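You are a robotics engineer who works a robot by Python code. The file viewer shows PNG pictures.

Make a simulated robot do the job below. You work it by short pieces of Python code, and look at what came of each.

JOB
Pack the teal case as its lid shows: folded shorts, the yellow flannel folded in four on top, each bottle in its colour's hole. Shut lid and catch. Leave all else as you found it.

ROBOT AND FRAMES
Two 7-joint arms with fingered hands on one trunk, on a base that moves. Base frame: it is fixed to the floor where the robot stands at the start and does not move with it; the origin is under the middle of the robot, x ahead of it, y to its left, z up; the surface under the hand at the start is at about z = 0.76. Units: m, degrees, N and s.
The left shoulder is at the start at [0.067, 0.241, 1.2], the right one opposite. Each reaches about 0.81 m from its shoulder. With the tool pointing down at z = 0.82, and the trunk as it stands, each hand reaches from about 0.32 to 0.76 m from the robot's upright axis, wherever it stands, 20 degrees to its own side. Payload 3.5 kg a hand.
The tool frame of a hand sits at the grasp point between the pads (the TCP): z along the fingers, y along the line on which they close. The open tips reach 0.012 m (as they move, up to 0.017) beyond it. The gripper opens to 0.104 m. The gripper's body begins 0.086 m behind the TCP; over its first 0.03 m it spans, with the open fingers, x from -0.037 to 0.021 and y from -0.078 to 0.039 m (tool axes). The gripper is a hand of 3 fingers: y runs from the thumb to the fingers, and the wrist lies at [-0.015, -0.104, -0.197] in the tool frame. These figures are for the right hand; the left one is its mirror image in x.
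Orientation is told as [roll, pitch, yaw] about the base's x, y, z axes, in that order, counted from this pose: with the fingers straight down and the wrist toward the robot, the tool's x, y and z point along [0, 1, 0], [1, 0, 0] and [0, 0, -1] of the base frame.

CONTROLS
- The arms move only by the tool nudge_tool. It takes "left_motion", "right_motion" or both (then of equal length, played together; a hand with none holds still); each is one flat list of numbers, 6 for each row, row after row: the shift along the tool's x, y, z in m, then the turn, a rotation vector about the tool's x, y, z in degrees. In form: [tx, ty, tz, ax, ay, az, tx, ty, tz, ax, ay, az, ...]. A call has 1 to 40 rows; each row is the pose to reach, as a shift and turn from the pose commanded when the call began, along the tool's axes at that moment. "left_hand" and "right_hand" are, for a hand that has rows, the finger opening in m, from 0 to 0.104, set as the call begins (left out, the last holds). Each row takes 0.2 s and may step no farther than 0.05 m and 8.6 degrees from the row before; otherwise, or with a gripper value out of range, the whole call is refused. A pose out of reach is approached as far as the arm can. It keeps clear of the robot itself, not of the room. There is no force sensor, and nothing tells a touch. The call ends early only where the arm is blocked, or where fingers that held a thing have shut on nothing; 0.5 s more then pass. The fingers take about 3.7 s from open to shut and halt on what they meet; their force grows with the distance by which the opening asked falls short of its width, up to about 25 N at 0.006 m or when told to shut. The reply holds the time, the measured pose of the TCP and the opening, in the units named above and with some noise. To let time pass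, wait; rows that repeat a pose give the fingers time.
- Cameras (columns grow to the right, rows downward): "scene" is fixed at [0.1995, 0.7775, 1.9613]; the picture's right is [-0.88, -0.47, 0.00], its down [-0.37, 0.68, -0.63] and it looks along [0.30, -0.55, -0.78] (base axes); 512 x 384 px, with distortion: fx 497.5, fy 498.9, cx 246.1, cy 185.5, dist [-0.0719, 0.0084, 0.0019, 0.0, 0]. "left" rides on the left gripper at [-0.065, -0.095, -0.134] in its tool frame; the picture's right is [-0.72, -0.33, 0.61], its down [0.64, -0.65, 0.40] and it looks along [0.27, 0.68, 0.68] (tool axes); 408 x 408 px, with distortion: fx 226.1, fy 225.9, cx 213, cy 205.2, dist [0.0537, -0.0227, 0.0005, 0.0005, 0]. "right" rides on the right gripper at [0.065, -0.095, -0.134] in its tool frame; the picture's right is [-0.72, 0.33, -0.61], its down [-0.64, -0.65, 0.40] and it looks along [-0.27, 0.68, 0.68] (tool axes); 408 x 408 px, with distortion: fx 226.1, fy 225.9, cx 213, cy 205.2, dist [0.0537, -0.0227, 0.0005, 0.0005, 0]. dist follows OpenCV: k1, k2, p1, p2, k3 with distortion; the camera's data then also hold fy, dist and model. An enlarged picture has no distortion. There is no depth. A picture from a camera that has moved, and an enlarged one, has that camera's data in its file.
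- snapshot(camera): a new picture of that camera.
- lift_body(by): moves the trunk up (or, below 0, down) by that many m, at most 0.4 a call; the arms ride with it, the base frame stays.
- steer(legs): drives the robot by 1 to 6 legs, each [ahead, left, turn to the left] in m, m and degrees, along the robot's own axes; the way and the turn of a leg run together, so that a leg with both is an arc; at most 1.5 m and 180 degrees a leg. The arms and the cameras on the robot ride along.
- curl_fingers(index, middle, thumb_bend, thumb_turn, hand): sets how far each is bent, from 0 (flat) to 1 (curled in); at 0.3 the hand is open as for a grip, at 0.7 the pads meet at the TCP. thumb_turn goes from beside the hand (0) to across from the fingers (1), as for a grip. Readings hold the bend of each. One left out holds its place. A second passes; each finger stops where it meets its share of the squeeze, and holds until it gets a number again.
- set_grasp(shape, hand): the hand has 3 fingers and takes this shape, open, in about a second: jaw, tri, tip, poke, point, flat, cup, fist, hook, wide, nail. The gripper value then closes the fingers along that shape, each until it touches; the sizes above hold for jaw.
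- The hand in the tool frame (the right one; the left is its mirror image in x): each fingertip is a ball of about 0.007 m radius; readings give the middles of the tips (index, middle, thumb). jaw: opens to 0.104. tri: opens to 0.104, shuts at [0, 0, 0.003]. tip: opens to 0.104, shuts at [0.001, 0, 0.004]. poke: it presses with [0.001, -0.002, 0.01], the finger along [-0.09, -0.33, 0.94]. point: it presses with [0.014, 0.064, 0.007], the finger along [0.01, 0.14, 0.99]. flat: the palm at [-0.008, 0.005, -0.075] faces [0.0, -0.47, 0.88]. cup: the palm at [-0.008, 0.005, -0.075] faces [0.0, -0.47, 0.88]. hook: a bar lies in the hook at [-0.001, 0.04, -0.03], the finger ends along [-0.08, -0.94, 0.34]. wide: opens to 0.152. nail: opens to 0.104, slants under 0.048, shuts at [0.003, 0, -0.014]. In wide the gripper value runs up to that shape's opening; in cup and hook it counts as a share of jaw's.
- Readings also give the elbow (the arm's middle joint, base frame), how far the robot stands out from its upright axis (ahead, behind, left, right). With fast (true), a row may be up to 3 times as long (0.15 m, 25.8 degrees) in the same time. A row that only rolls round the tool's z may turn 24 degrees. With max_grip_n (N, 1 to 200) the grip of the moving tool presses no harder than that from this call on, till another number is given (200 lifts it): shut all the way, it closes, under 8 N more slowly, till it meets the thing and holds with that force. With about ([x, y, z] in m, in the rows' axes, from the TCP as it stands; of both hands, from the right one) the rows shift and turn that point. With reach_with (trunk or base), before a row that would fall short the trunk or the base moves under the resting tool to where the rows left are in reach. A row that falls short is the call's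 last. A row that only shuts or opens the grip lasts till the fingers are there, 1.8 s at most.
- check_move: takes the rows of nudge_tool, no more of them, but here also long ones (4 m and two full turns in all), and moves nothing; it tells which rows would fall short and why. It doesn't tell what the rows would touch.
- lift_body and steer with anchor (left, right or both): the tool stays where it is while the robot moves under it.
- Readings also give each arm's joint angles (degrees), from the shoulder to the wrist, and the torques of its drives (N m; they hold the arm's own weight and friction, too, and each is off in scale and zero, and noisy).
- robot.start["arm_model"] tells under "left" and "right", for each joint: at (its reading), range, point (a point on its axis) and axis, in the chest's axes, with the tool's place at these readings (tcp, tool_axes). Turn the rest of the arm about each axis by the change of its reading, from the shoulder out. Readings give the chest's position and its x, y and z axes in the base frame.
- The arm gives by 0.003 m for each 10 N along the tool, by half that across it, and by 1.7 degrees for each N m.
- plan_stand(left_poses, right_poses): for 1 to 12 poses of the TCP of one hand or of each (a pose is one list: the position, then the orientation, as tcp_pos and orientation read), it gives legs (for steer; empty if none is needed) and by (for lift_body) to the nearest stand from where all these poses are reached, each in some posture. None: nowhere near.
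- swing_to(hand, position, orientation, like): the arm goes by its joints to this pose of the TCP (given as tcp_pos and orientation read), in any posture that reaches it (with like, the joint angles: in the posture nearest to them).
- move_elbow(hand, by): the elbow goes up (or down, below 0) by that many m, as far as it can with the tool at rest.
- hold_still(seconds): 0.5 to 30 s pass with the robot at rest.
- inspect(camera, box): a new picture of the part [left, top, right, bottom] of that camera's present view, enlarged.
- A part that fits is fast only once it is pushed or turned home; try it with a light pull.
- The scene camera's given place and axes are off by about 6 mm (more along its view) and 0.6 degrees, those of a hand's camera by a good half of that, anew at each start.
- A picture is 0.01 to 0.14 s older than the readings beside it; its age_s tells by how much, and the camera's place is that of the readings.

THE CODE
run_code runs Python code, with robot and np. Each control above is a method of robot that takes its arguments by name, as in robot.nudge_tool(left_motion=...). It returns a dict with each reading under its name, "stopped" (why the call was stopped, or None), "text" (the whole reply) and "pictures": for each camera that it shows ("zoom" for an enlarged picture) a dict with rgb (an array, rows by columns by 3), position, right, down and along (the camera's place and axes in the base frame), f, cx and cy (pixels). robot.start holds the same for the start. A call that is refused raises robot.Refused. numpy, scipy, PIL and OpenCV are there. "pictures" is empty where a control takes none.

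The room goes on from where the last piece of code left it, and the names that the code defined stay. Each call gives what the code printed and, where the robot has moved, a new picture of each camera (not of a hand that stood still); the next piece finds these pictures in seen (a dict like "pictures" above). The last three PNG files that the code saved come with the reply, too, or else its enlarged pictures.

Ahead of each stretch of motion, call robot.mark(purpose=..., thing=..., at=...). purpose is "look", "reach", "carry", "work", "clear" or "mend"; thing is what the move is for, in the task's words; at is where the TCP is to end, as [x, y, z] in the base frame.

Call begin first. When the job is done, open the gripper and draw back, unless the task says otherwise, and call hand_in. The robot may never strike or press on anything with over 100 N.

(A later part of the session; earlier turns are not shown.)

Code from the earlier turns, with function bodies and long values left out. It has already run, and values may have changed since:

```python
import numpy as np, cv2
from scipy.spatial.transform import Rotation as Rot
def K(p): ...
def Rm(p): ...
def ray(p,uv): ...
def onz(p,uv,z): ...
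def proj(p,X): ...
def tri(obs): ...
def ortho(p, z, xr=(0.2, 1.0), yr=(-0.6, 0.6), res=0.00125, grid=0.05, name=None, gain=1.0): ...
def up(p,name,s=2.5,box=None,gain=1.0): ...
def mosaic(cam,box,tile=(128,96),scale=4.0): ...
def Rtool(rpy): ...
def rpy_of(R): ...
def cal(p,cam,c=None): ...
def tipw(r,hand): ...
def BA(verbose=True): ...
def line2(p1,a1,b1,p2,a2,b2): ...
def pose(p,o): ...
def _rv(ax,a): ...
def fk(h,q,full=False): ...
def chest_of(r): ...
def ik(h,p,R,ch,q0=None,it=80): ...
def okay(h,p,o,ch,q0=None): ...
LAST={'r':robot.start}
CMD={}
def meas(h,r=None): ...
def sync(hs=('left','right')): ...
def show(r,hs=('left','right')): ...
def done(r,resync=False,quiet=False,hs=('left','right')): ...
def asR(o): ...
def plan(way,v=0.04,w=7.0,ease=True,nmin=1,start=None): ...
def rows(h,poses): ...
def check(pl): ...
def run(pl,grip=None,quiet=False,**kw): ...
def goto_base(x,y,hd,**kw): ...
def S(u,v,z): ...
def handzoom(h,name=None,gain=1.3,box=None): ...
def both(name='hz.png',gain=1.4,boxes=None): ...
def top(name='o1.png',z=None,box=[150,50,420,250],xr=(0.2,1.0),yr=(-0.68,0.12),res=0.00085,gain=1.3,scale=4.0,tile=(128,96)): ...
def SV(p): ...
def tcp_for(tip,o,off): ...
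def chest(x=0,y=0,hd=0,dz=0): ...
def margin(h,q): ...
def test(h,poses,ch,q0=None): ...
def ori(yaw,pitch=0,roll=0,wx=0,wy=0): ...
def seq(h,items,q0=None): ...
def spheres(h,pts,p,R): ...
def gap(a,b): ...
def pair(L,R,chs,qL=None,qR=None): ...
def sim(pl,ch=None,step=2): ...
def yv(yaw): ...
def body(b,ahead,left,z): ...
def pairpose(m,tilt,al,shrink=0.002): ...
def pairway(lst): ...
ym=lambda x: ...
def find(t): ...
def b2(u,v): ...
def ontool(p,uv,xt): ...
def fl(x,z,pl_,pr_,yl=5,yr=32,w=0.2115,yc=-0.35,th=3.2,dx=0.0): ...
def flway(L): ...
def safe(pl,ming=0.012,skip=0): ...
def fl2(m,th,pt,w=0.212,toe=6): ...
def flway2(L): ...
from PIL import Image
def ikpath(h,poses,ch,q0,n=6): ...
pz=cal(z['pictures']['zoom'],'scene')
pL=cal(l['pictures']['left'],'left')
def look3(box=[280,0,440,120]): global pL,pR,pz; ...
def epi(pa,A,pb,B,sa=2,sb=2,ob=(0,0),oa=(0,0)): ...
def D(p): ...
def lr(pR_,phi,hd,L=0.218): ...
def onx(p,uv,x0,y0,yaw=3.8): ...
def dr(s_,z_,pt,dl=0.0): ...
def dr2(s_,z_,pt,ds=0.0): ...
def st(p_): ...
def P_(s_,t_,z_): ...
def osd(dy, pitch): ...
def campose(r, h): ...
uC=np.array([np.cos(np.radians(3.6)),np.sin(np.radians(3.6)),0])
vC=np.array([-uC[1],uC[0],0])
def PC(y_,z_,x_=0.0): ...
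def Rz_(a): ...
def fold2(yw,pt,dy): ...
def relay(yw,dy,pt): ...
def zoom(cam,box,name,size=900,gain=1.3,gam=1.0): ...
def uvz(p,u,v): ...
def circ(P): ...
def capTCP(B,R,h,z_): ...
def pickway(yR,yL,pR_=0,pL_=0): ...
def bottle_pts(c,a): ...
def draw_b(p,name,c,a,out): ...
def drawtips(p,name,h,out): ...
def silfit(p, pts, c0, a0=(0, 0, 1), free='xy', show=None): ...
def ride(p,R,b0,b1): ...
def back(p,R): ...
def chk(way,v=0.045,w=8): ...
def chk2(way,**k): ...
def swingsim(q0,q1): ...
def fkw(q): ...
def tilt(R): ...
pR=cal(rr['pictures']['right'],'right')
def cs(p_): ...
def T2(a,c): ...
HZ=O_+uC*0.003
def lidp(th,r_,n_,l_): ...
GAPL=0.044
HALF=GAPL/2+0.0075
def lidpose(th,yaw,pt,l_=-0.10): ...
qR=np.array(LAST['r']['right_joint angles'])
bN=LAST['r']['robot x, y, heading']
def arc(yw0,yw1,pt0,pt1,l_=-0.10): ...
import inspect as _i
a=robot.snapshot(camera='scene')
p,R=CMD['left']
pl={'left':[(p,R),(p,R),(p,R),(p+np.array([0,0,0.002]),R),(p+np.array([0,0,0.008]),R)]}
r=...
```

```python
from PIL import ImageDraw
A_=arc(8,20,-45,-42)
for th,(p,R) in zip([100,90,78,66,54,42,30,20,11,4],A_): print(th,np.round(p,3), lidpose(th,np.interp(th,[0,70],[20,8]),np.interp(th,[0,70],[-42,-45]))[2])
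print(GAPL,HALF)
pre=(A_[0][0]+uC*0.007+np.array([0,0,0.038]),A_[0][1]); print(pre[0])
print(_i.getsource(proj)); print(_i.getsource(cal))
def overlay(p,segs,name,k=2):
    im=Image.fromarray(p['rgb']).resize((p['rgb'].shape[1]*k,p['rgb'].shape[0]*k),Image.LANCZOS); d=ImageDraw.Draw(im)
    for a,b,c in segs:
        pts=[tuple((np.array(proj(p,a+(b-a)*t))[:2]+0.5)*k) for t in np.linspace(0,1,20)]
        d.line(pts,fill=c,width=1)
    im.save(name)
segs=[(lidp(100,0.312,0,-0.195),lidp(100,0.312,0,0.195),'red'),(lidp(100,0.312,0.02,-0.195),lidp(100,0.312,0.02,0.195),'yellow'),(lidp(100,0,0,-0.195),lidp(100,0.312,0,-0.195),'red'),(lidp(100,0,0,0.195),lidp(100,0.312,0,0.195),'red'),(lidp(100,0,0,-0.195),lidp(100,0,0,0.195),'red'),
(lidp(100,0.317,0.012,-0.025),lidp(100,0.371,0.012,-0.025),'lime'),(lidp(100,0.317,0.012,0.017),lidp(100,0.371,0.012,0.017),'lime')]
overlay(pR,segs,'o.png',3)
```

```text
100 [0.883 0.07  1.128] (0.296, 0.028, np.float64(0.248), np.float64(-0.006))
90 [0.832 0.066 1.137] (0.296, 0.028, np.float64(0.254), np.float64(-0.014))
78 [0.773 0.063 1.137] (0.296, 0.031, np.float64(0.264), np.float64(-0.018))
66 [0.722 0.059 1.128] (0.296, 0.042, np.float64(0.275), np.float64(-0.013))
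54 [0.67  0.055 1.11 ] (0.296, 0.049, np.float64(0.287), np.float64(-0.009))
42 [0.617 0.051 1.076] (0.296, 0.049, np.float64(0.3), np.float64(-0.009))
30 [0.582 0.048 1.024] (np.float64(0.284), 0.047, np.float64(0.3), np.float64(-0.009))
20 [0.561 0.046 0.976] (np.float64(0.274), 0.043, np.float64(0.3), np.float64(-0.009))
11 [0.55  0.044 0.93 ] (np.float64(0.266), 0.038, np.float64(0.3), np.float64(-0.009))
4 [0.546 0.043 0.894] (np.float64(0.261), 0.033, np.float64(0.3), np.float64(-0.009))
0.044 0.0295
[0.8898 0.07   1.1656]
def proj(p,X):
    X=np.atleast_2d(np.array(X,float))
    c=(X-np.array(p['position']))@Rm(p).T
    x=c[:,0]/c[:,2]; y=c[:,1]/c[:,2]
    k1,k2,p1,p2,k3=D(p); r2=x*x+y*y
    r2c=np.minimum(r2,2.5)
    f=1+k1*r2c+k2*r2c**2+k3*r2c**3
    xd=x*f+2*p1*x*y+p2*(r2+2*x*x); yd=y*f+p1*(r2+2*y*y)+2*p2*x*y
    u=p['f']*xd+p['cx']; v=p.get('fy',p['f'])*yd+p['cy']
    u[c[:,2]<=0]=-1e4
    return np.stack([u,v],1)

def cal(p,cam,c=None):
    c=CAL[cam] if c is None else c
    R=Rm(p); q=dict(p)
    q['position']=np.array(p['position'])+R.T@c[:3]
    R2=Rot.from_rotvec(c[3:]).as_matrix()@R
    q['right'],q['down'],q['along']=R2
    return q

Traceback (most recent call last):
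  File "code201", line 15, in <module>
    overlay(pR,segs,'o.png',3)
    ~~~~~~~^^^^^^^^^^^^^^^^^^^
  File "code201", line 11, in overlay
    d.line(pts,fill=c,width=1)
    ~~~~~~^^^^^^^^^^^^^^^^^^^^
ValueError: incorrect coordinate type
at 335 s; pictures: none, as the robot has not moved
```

```python
def overlay(p,segs,name,k=2):
    im=Image.fromarray(p['rgb']).resize((p['rgb'].shape[1]*k,p['rgb'].shape[0]*k),Image.LANCZOS); d=ImageDraw.Draw(im)
    for a,b,c in segs:
        uv=(proj(p,[a+(b-a)*t for t in np.linspace(0,1,20)])+0.5)*k
        d.line([(float(u),float(v)) for u,v in uv],fill=c,width=1)
    im.save(name)
overlay(pR,segs,'o.png',3)
wayR=[(pre[0]-uC*0.085+np.array([0,-0.008,0.004]),ori(9,-42)),(pre[0]-uC*0.05,pre[1])]
wayL=[((0.52,0.36,0.975),ori(-12,-8)),((0.42,0.40,0.98),ori(-30,-20))]
pl=plan({'right':wayR,'left':wayL},v=0.035,w=6)
print(safe(pl))
```

```text
min gap 0.165 at 0 elbow z min {'left': np.float64(0.99), 'right': np.float64(1.104)}
9 rows: every row is in reach
left fingertips at the last pose, as now bent (base frame): [[0.439, 0.381, 0.987], [0.448, 0.396, 0.987], [0.397, 0.413, 0.97]]
right fingertips at the last pose, as now bent (base frame): [[0.859, 0.075, 1.183], [0.862, 0.058, 1.183], [0.821, 0.063, 1.145]]
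True
at 335 s; pictures: scene, o.png
```

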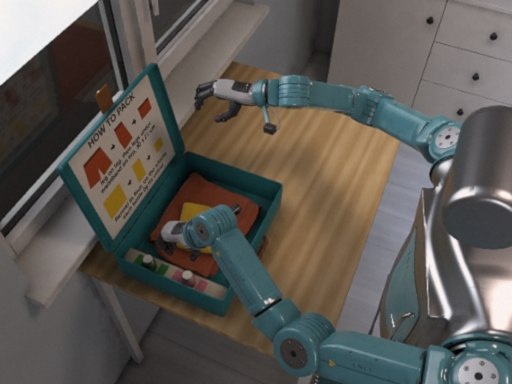

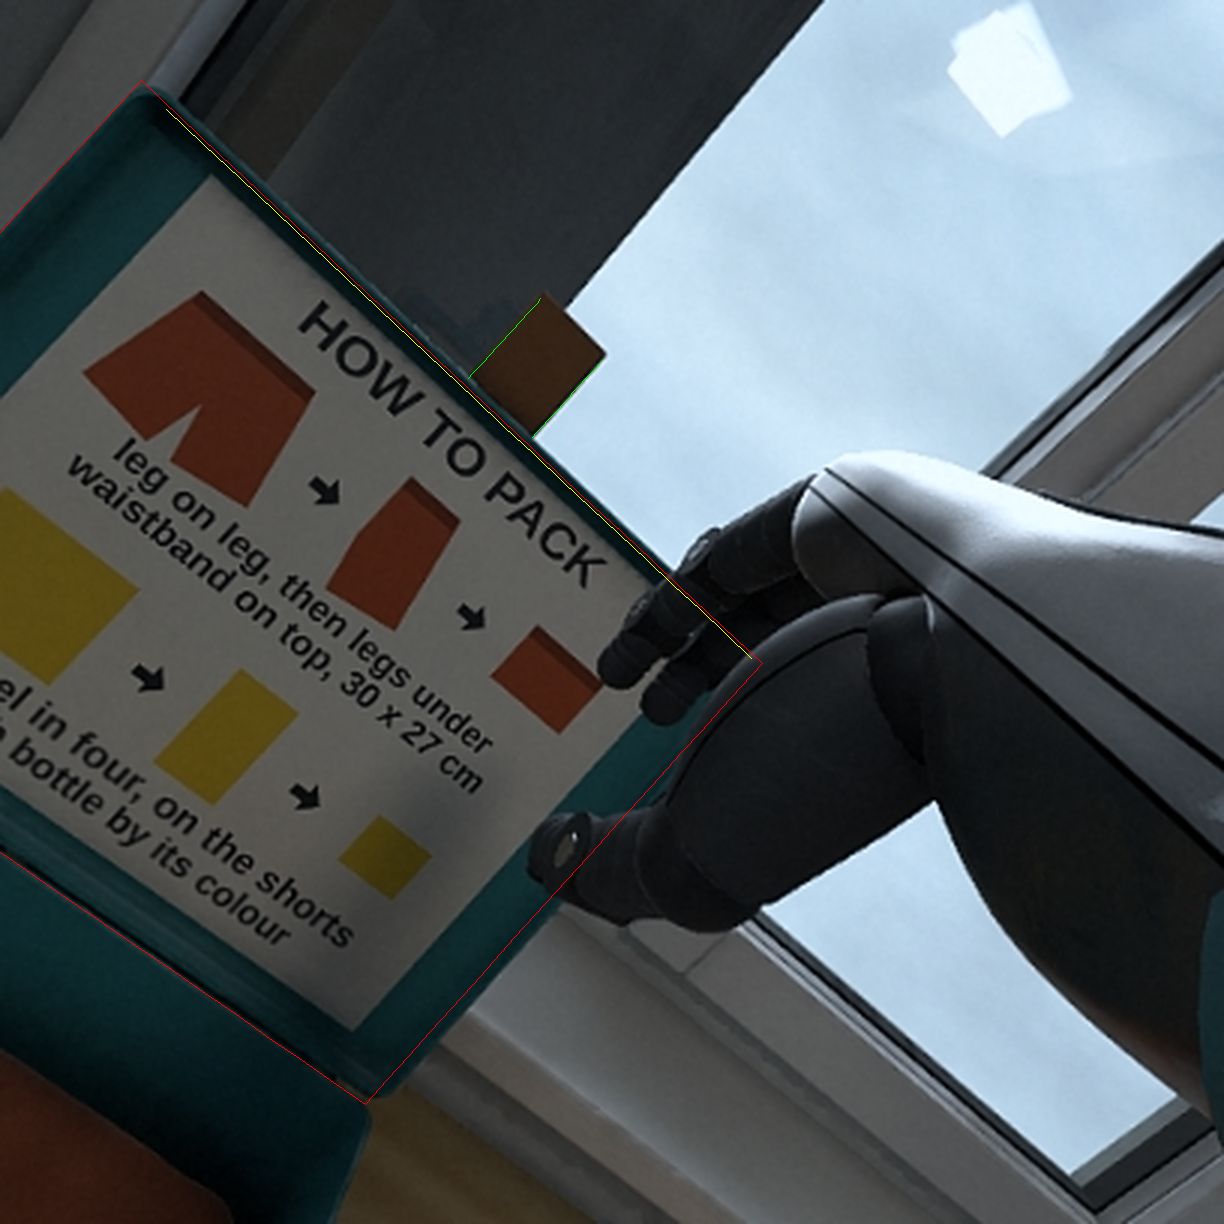

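```python
wayR=[(pre[0]-uC*0.10+np.array([0,-0.008,0.002]),ori(9,-42)),(pre[0]-uC*0.05+np.array([0,0,0.003]),pre[1]),(pre[0],pre[1])]
wayL=[((0.53,0.355,0.972),ori(-10,-6)),((0.465,0.385,0.98),ori(-22,-15)),((0.42,0.40,0.98),ori(-30,-20))]
pl=plan({'right':wayR,'left':wayL},v=0.033,w=6)
if safe(pl):
    robot.mark(purpose='reach',thing='lid',at=[float(x) for x in pre[0]])
    r=run(pl,grip={'right':GAPL})
look3([100,30,260,150])
```

```text
min gap 0.166 at 0 elbow z min {'left': np.float64(0.99), 'right': np.float64(1.104)}
9 rows: every row is in reach
left fingertips at the last pose, as now bent (base frame): [[0.439, 0.381, 0.987], [0.448, 0.396, 0.987], [0.397, 0.413, 0.97]]
right fingertips at the last pose, as now bent (base frame): [[0.909, 0.078, 1.183], [0.912, 0.061, 1.183], [0.871, 0.066, 1.145]]
t 337.5 stopped None base [-0.002, 0.1751, 18.0] chest [0.0411, 0.1857, 1.216]
  right [0.8885, 0.0689, 1.1674] [0.0, -45.0, 8.1] gap 0.0439 bend [0.53, 0.53, 0.53, 1.0] 
     tips [[0.006, 0.0288, 0.0045], [-0.0117, 0.0289, 0.0039], [0.0001, -0.0303, 0.0026]] 
     q [79.3, 26.9, -36.2, 50.2, 14.7, -33.3, 29.5] tq [21.97, 2.08, 5.02, 2.7, -0.48, 0.67, 0.13] elb [0.428, -0.07, 1.152]
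  left [0.4192, 0.4001, 0.982] [0.2, -19.9, -30.0] gap 0.0393 bend [0.54, 0.55, 0.55, 1.0] 
     tips [[-0.0059, 0.0267, 0.0038], [0.0117, 0.0275, 0.0043], [-0.0001, -0.028, 0.0029]] 
     q [38.7, 40.4, -37.3, 125.7, 48.6, -60.3, 9.8] tq [13.28, 3.59, 2.65, 3.55, -0.06, 0.43, -0.05] elb [0.07, 0.639, 1.021]
   err right [-1.3 -1.1  1.8]
   err left [-0.8  0.1  2. ]
at 337 s; pictures: scene, right, left, h.png, s.png
```

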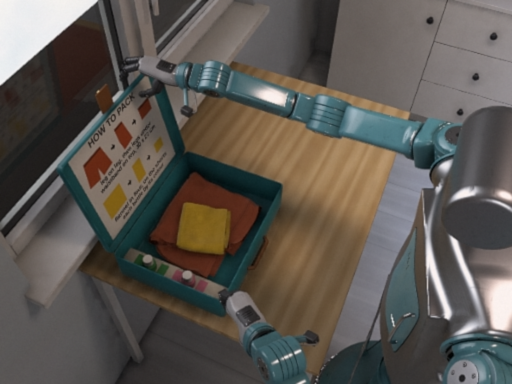

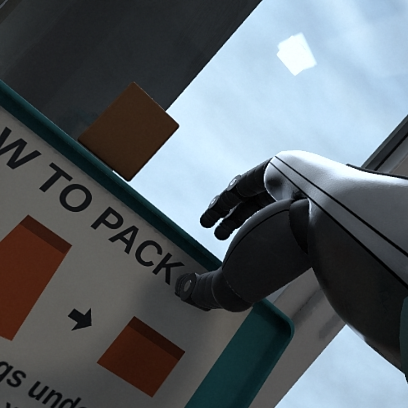

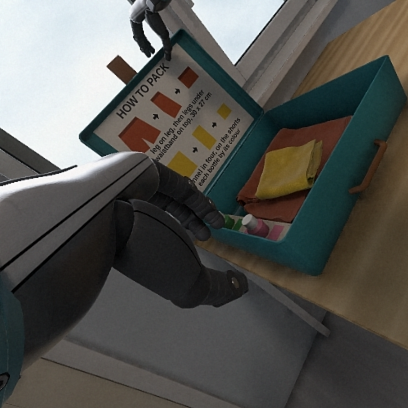

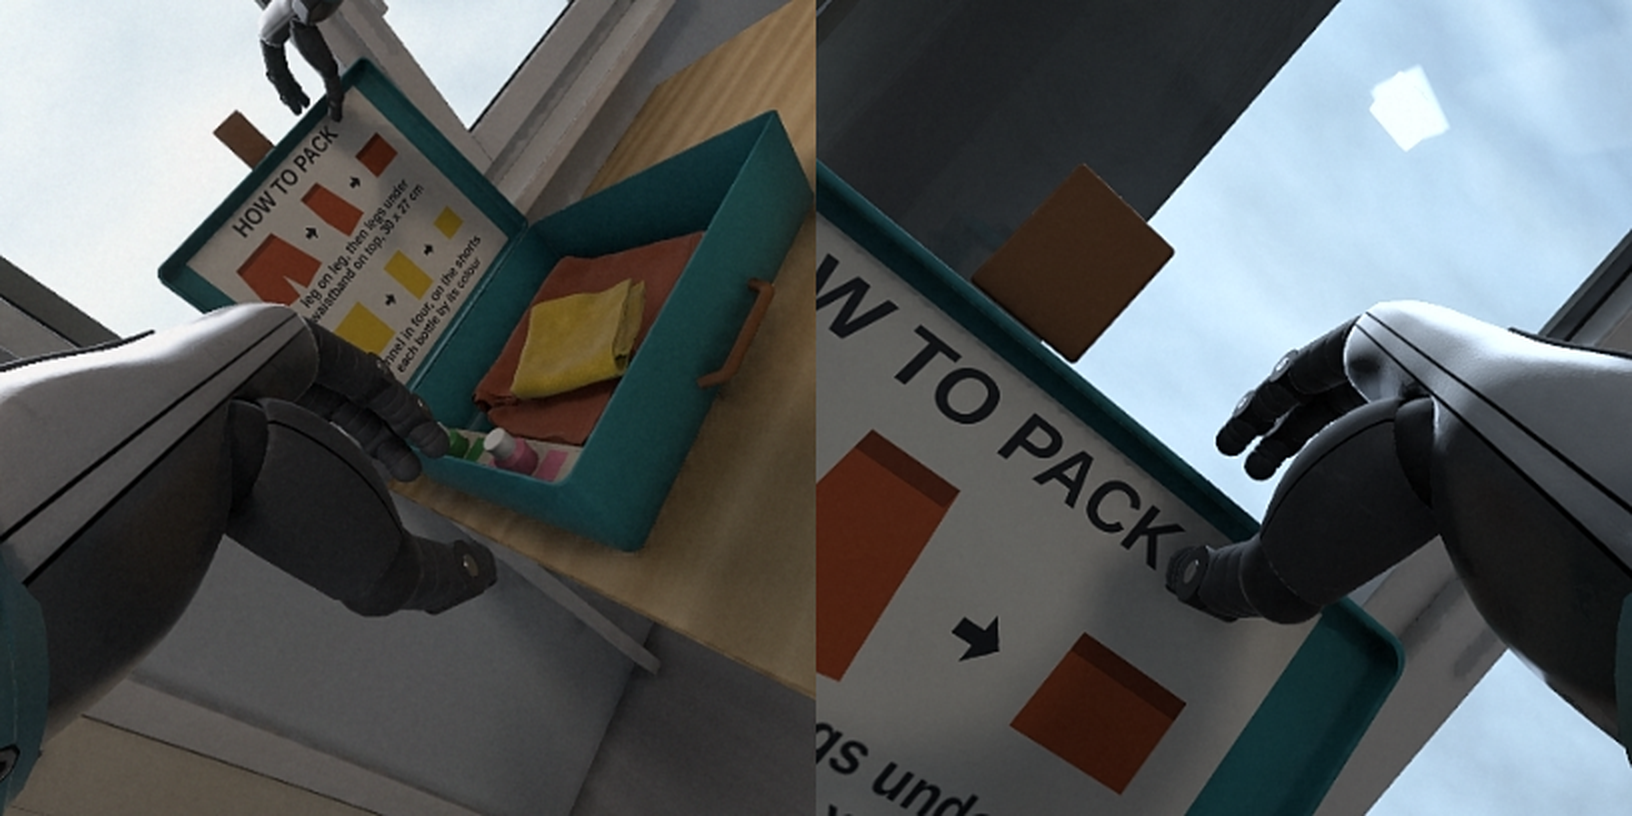

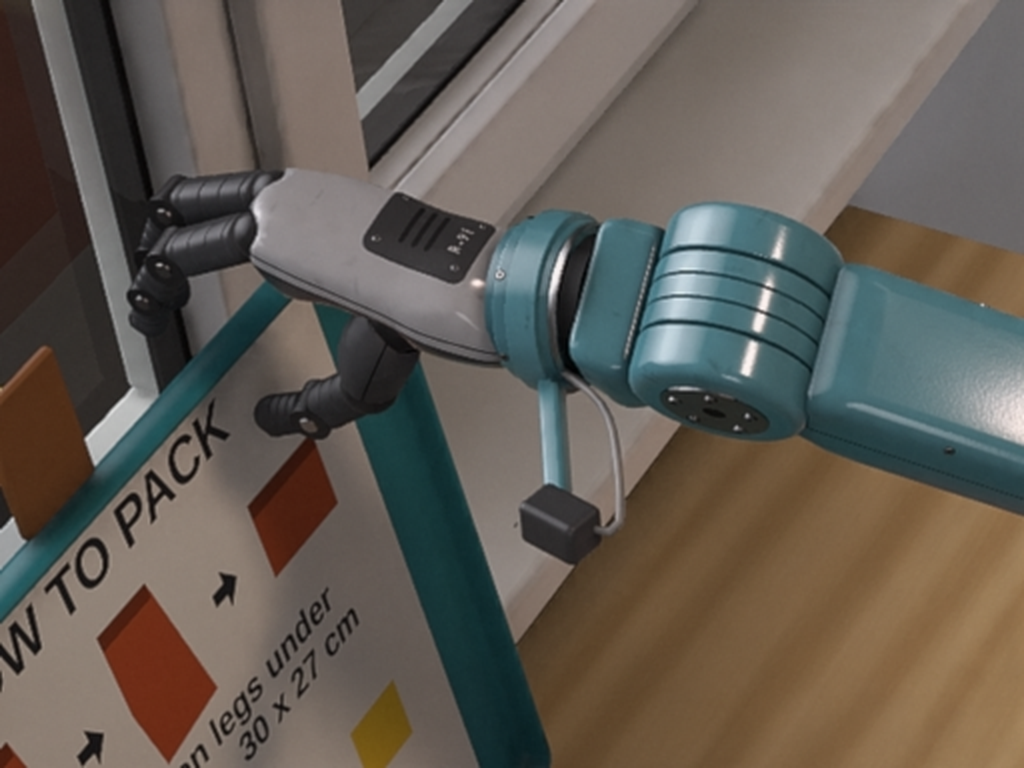

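```python
def lidc(th,X):
    t_=np.radians(th); er=-np.cos(t_)*uC+np.array([0,0,np.sin(t_)]); en=np.sin(t_)*uC+np.array([0,0,np.cos(t_)])
    d=np.array(X)-HZ; return np.round([d@er,d@en,d@vC],4)
for t in tipw(LAST['r'],'right'): print(np.round(t,4),lidc(100,t))
segs+= [(lidp(100,0.312,0.0,-0.1),lidp(100,0.312,0.02,-0.1),'white')]
overlay(pR,segs,'o.png',3)
overlay(pz,segs,'o2.png',2)
```

```text
[0.911  0.0782 1.1846] [ 0.3352  0.026  -0.0925]
[0.9131 0.0606 1.1851] [ 0.3359  0.027  -0.1101]
[0.8691 0.0662 1.1441] [ 0.288  -0.0088 -0.1017]
at 337 s; pictures: o.png, o2.png
```

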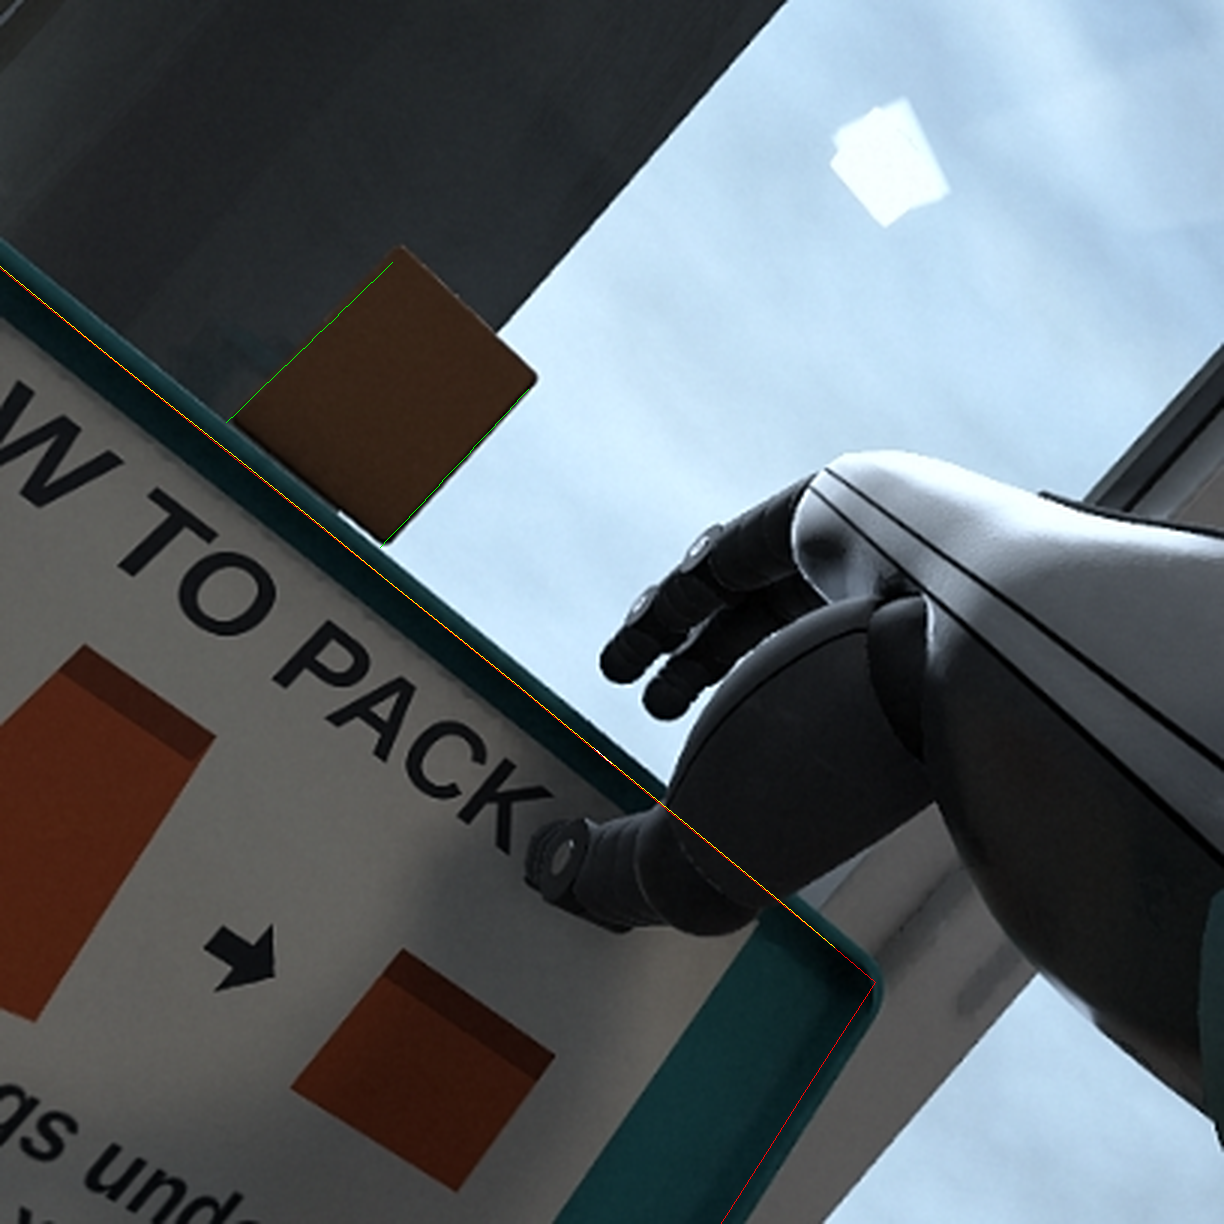

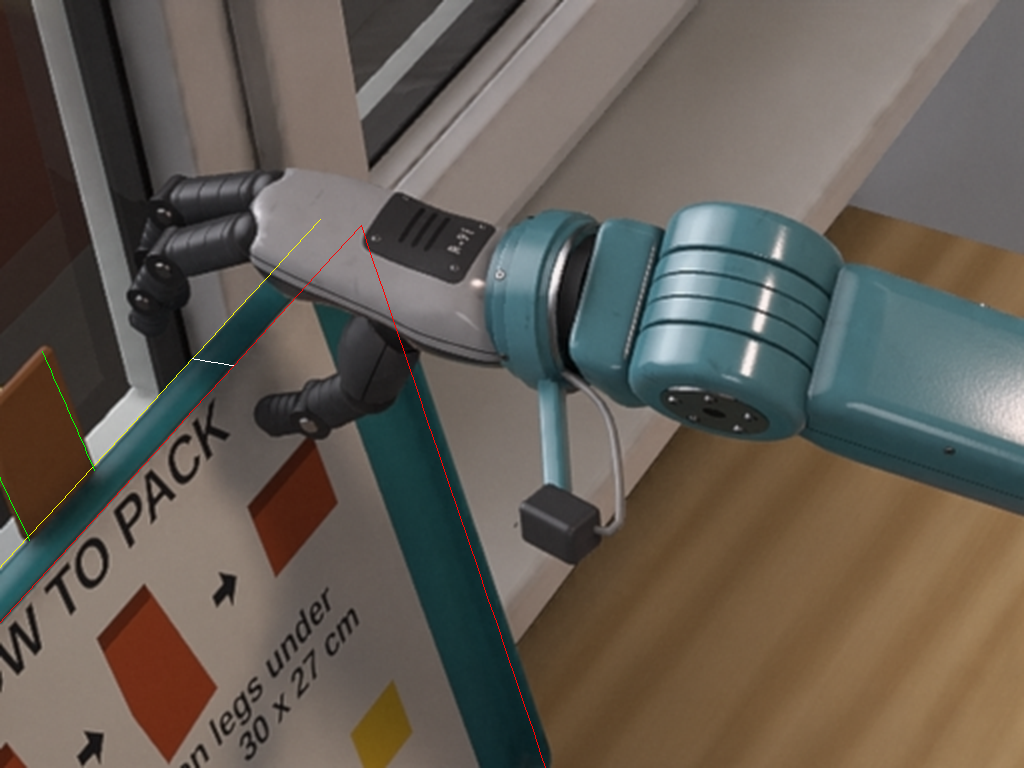

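```python
en100=np.sin(np.radians(100))*uC+np.array([0,0,np.cos(np.radians(100))])
p,R=CMD['right']
hook=[(p+en100*0.005-np.array([0,0,0.010]),R),(A_[0][0]+en100*0.004+np.array([0,0,-0.003]),A_[0][1])]
pl1=plan({'right':hook},v=0.015,w=6)
st={'right':pl1['right'][-1],'left':CMD['left']}
dz3=np.array([0,0,-0.002])
pl2=plan({'right':[(a+dz3,b) for a,b in A_[1:5]]},v=0.024,w=6,start=st)
pl={'right':pl1['right']+pl2['right']}
if safe(pl):
    robot.mark(purpose='work',thing='lid',at=[float(x) for x in A_[4][0]])
    r=run(pl)
look3([100,60,300,210])
for t in tipw(LAST['r'],'right'): print(np.round(t,4),lidc(54,t))
```

```text
min gap 0.289 at 15 elbow z min {'left': np.float64(1.021), 'right': np.float64(1.053)}
16 rows: every row is in reach
right fingertips at the last pose, as now bent (base frame): [[0.691, 0.064, 1.126], [0.694, 0.048, 1.126], [0.649, 0.051, 1.086]]
t 341.1 stopped None base [-0.002, 0.1751, 18.0] chest [0.041, 0.1858, 1.2162]
  right [0.6683, 0.0546, 1.1089] [0.0, -44.7, 10.5] gap 0.0445 bend [0.54, 0.53, 0.52, 1.0] 
     tips [[0.006, 0.0288, 0.0045], [-0.0117, 0.0289, 0.0039], [-0.001, -0.0316, 0.0039]] 
     q [39.0, 50.8, -24.9, 121.9, 4.2, -62.3, 53.2] tq [14.44, 5.34, 7.94, 1.2, -0.91, 0.48, 0.06] elb [0.325, -0.213, 1.058]
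   err right [-1.5 -0.4  1.3]
[0.6904 0.0648 1.126 ] [ 0.2966  0.046  -0.092 ]
[0.6933 0.0473 1.1265] [ 0.2959  0.0477 -0.1096]
[0.6491 0.05   1.0839] [ 0.2873 -0.0129 -0.1041]
at 341 s; pictures: scene, right, h.png, s.png
```

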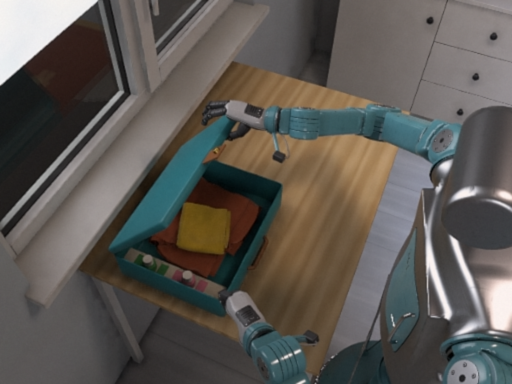

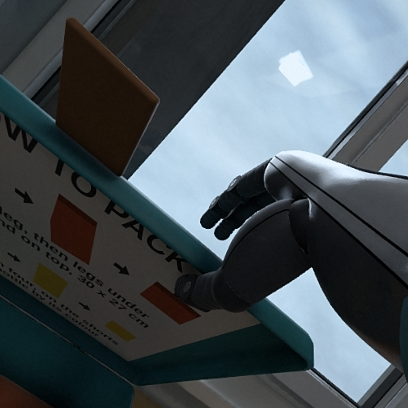

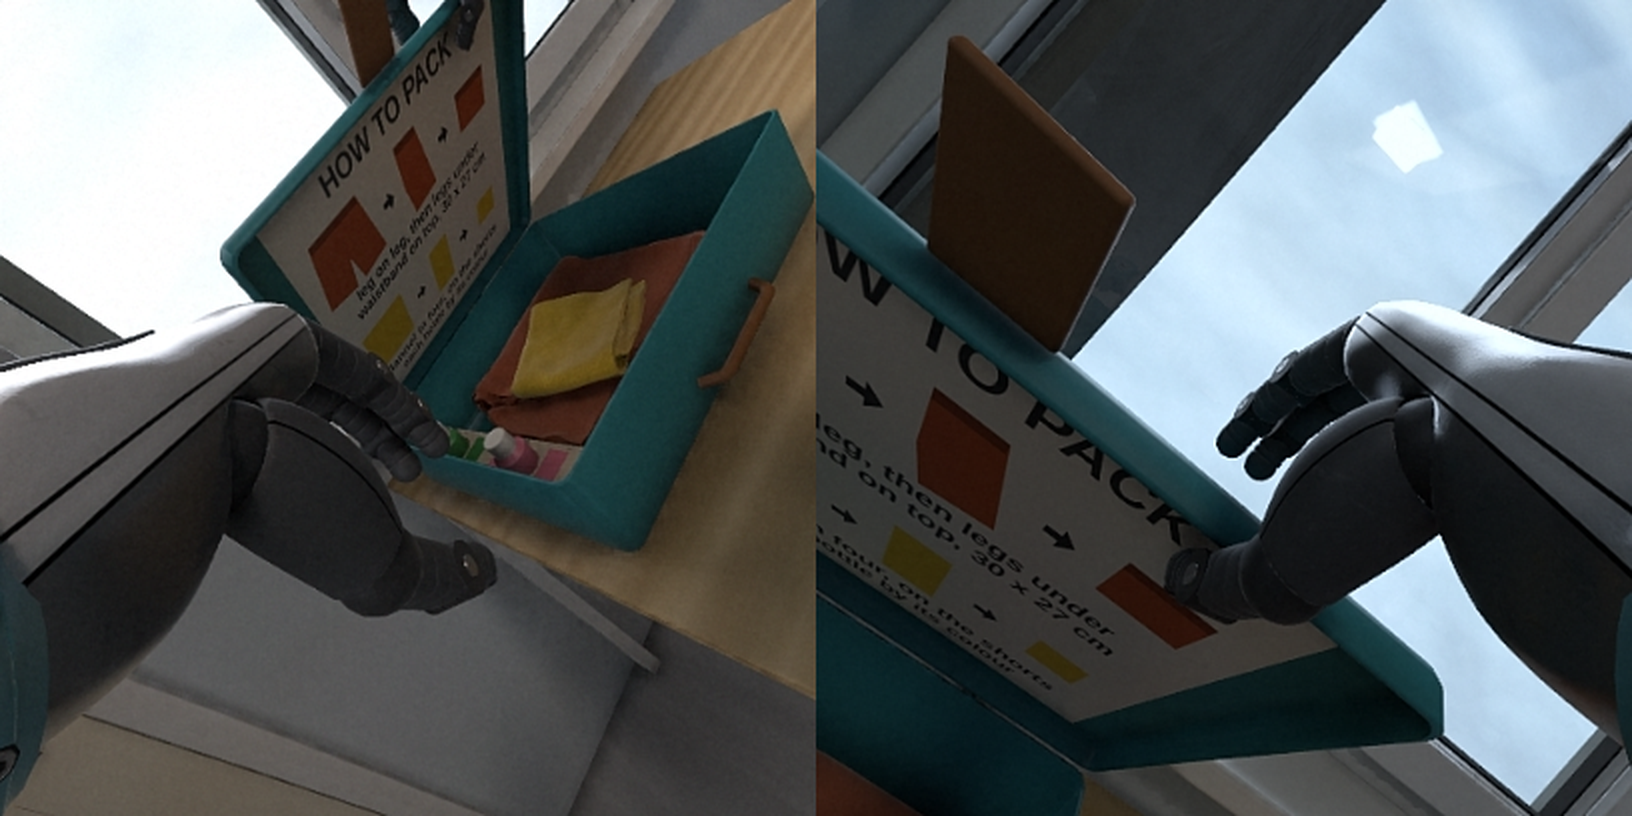

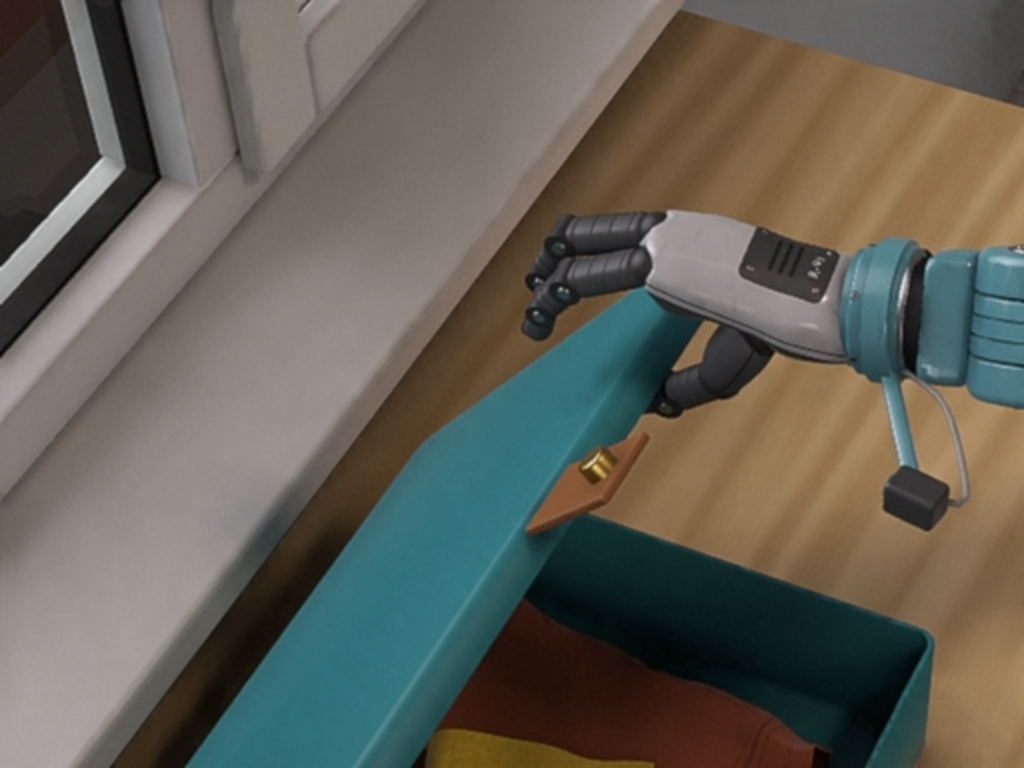

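```python
def lidsegs(th,L=0.315):
    return [(lidp(th,L,0,-0.195),lidp(th,L,0,0.195),'red'),(lidp(th,L,0.02,-0.195),lidp(th,L,0.02,0.195),'yellow'),(lidp(th,0,0,-0.195),lidp(th,L,0,-0.195),'red'),(lidp(th,0,0,0.195),lidp(th,L,0,0.195),'red'),(lidp(th,0,0,-0.195),lidp(th,0,0,0.195),'red'),
    (lidp(th,0.318,0.012,-0.025),lidp(th,0.374,0.012,-0.025),'lime'),(lidp(th,0.318,0.012,0.017),lidp(th,0.374,0.012,0.017),'lime')]
rim=[np.array(x) for x in [(0.525,-0.056,0.859),(0.830,-0.034,0.859),(0.807,0.351,0.859),(0.500,0.335,0.859)]]
rimsegs=[(rim[i],rim[(i+1)%4],'white') for i in range(4)]
overlay(pR,lidsegs(52.5)+rimsegs,'o.png',3); overlay(pL,lidsegs(52.5)+rimsegs,'o2.png',3); overlay(pz,lidsegs(52.5)+rimsegs,'o3.png',2)
```

```text
at 341 s; pictures: o.png, o2.png, o3.png
```

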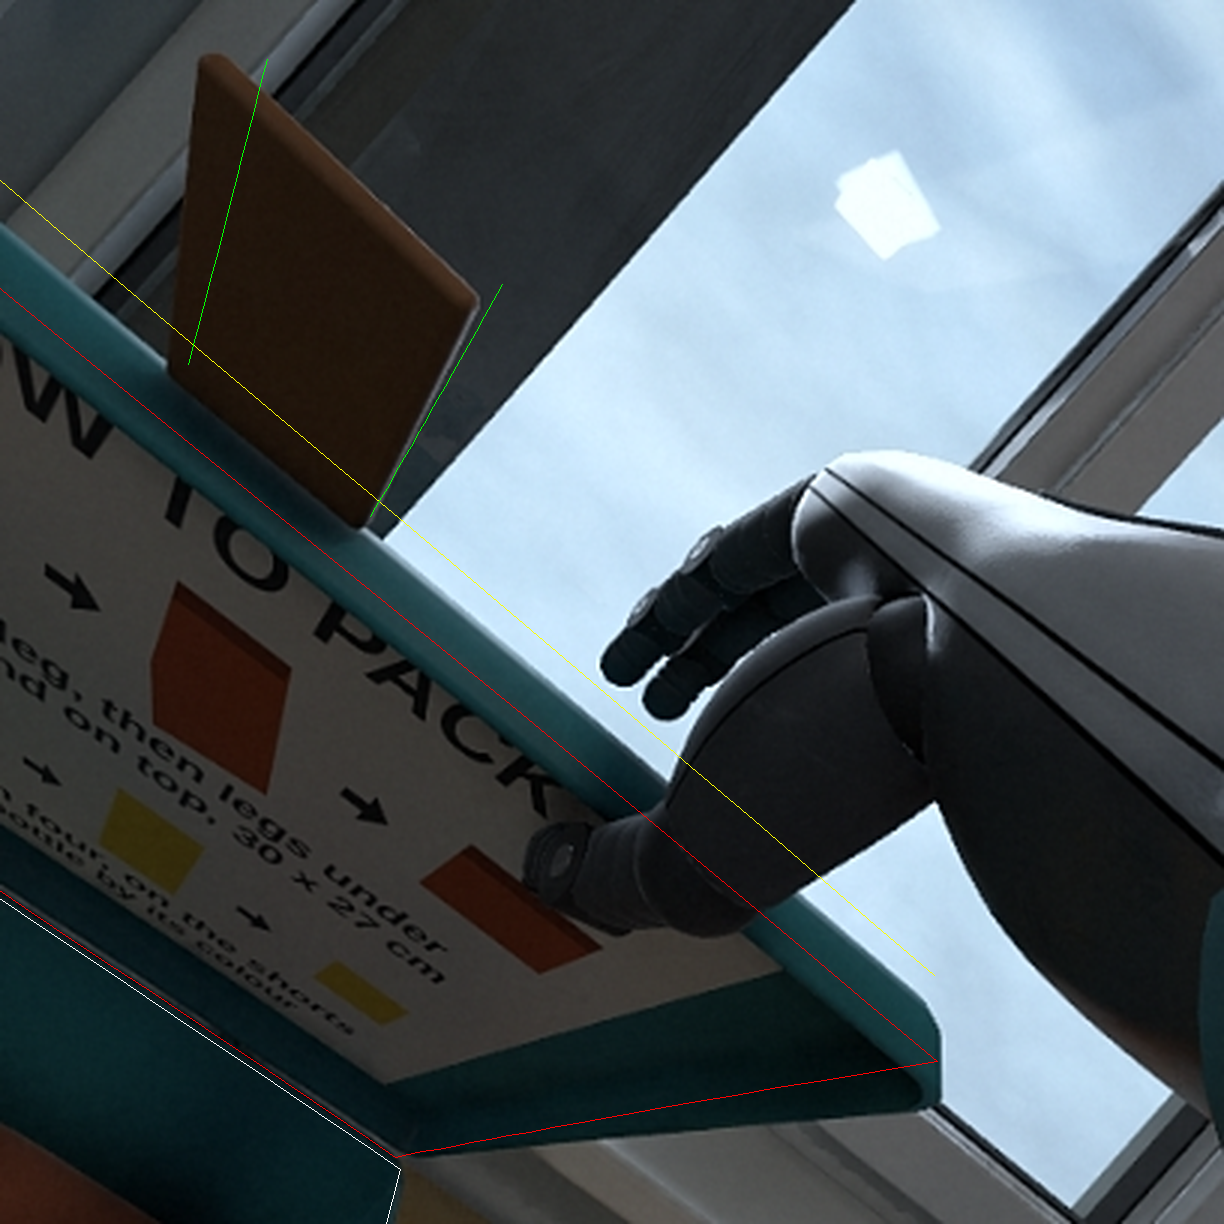

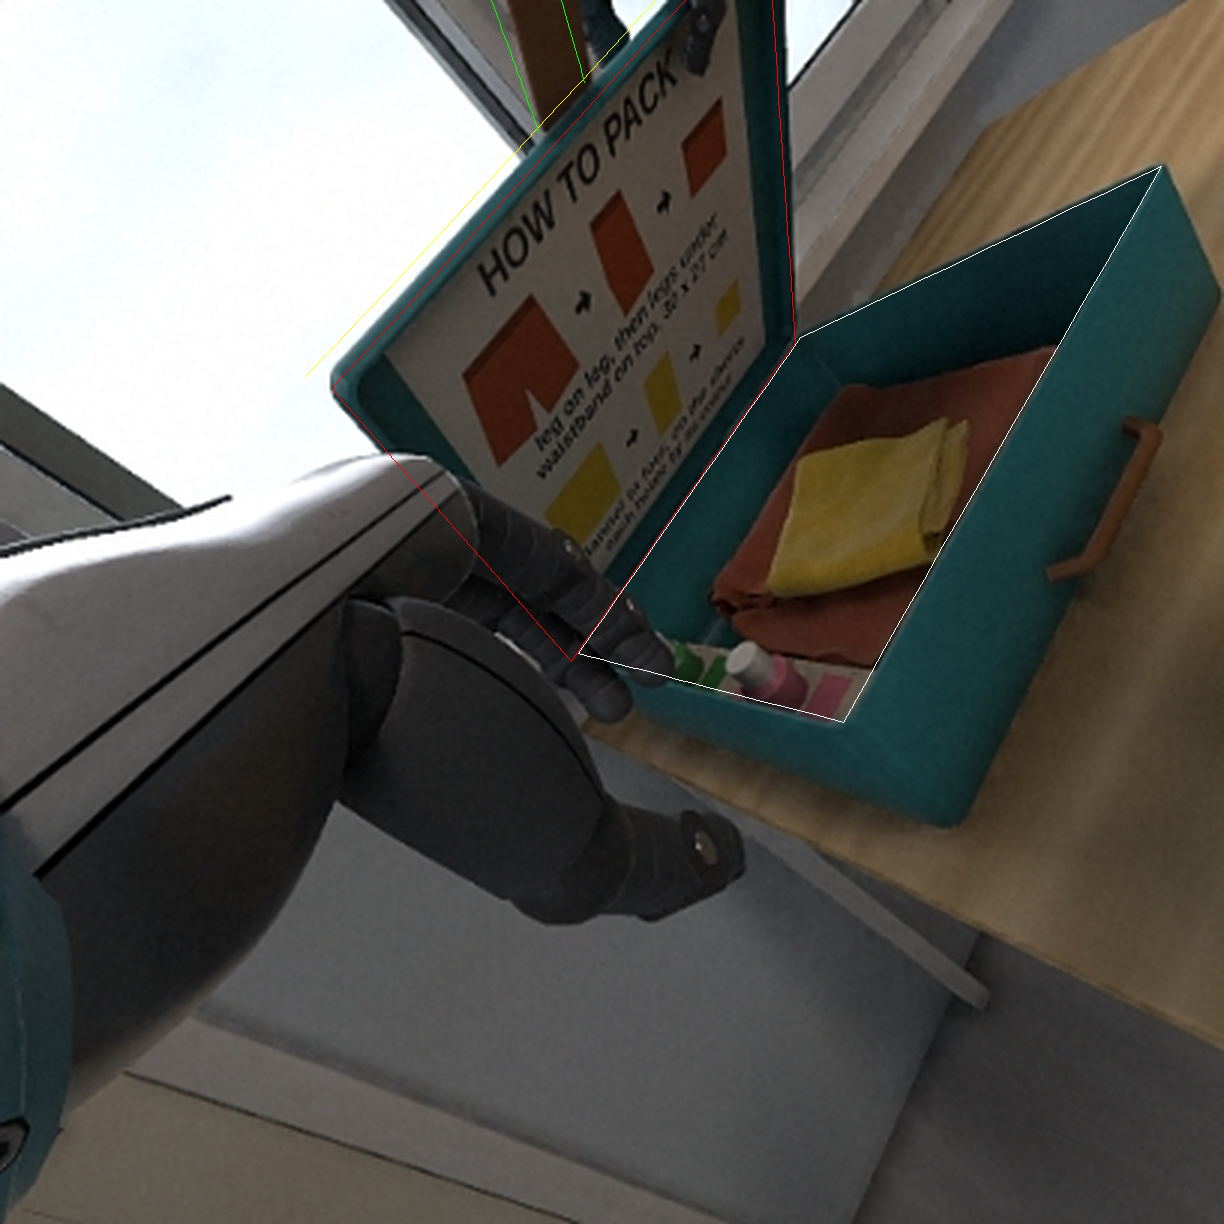

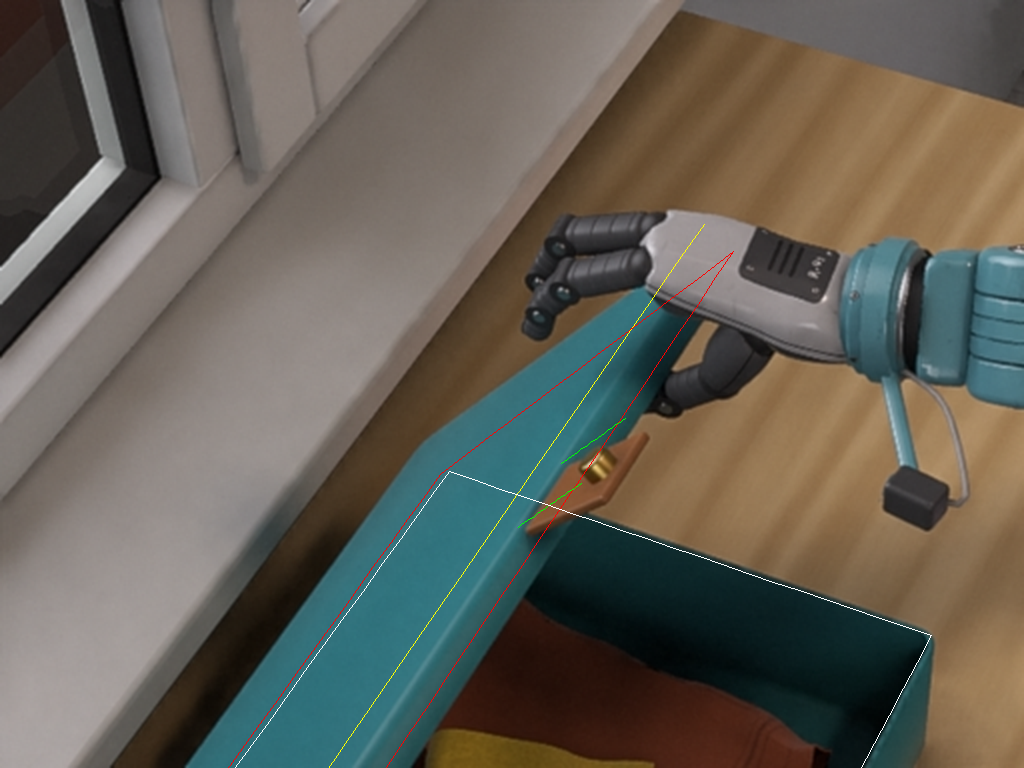

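```python
def lp(th,dr=0.0):
    p,R,_=lidpose(th,np.interp(th,[0,70],[22,8]),np.interp(th,[0,70],[-42,-45]))
    t_=np.radians(th); er=-np.cos(t_)*uC+np.array([0,0,np.sin(t_)])
    return p+R@np.array([0,0.003,0])+er*dr+np.array([0,0,-0.001]),R
ths=[43,32,22,13,6]
wayR=[lp(43,-0.006),lp(32,-0.004),lp(22,-0.003),lp(13,-0.002),lp(6,-0.002)]
pL0,RL0=CMD['left']; pL1=np.array([0.435,0.245,0.935])
from scipy.spatial.transform import Slerp
sl=Slerp([0,1],Rot.from_matrix([RL0,ori(-27,-48)]))
wayL=[(pL0+(pL1-pL0)*t,sl(t).as_matrix()) for t in [0.2,0.42,0.64,0.84,1.0]]
pl=plan({'right':wayR,'left':wayL},v=0.021,w=6)
ok=safe(pl)
res=sim(pl); print(np.round([gap(a,b) for a,b in zip(res['left'],res['right'])],3))
```

```text
min gap 0.174 at 13 elbow z min {'left': np.float64(0.92), 'right': np.float64(1.009)}
14 rows: every row is in reach
left fingertips at the last pose, as now bent (base frame): [[0.45, 0.23, 0.954], [0.458, 0.245, 0.954], [0.419, 0.253, 0.914]]
right fingertips at the last pose, as now bent (base frame): [[0.57, 0.057, 0.923], [0.576, 0.041, 0.923], [0.53, 0.036, 0.883]]
min gap 0.174 at 13 elbow z min {'left': np.float64(0.92), 'right': np.float64(1.009)}
[0.284 0.273 0.263 0.253 0.243 0.233 0.223 0.213 0.204 0.196 0.188 0.181
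 0.176 0.174]
at 341 s; pictures: scene
```

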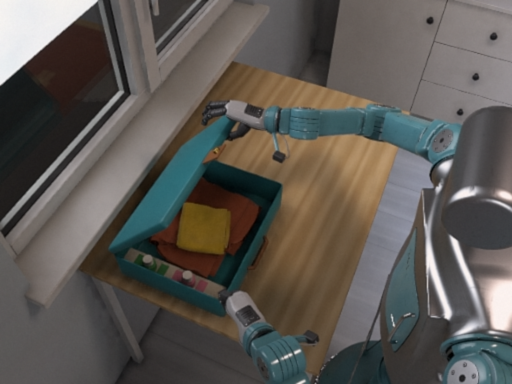

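```python
robot.mark(purpose='work',thing='lid',at=[float(x) for x in wayR[-1][0]])
r=run(pl,grip={'right':0.050,'left':0.0})
look3([170,160,330,280])
for t in tipw(LAST['r'],'right'): print(np.round(t,4),lidc(6,t),lidc(0,t))
```

```text
t 344.4 stopped None base [-0.002, 0.1751, 18.0] chest [0.041, 0.186, 1.2155]
  right [0.549, 0.0441, 0.9059] [-0.3, -42.3, 20.7] gap 0.0503 bend [0.51, 0.51, 0.5, 1.0] 
     tips [[0.0055, 0.0325, 0.0032], [-0.0112, 0.0323, 0.0046], [0.0003, -0.0323, 0.0031]] 
     q [-7.9, 48.5, -16.5, 124.3, -33.2, -34.0, 74.7] tq [6.6, 5.59, 8.09, 2.15, -1.14, -0.04, 0.11] elb [0.176, -0.255, 1.007]
  left [0.4342, 0.2452, 0.9359] [0.1, -47.8, -27.3] gap 0.0 bend [0.7, 0.71, 0.7, 1.0] 
     tips [[-0.0071, 0.0028, 0.0034], [0.0106, 0.0048, 0.003], [0.0012, -0.0056, 0.0036]] 
     q [12.4, 15.3, -43.8, 117.7, 5.4, -25.9, 9.7] tq [8.86, -2.98, 0.78, 6.81, -0.1, 0.61, -0.05] elb [0.015, 0.493, 0.92]
   err right [-1.9  0.3  0.9]
   err left [-0.8  0.2  0.9]
[0.5716 0.0585 0.9254] [ 0.2617  0.0392 -0.0908] [ 0.2561  0.0664 -0.0908]
[0.5782 0.0431 0.9243] [ 0.256   0.0387 -0.1065] [ 0.2505  0.0653 -0.1065]
[0.5285 0.0367 0.8819] [ 0.3012 -0.0087 -0.1099] [ 0.3005  0.0229 -0.1099]
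at 344 s; pictures: scene, right, left, h.png, s.png
```

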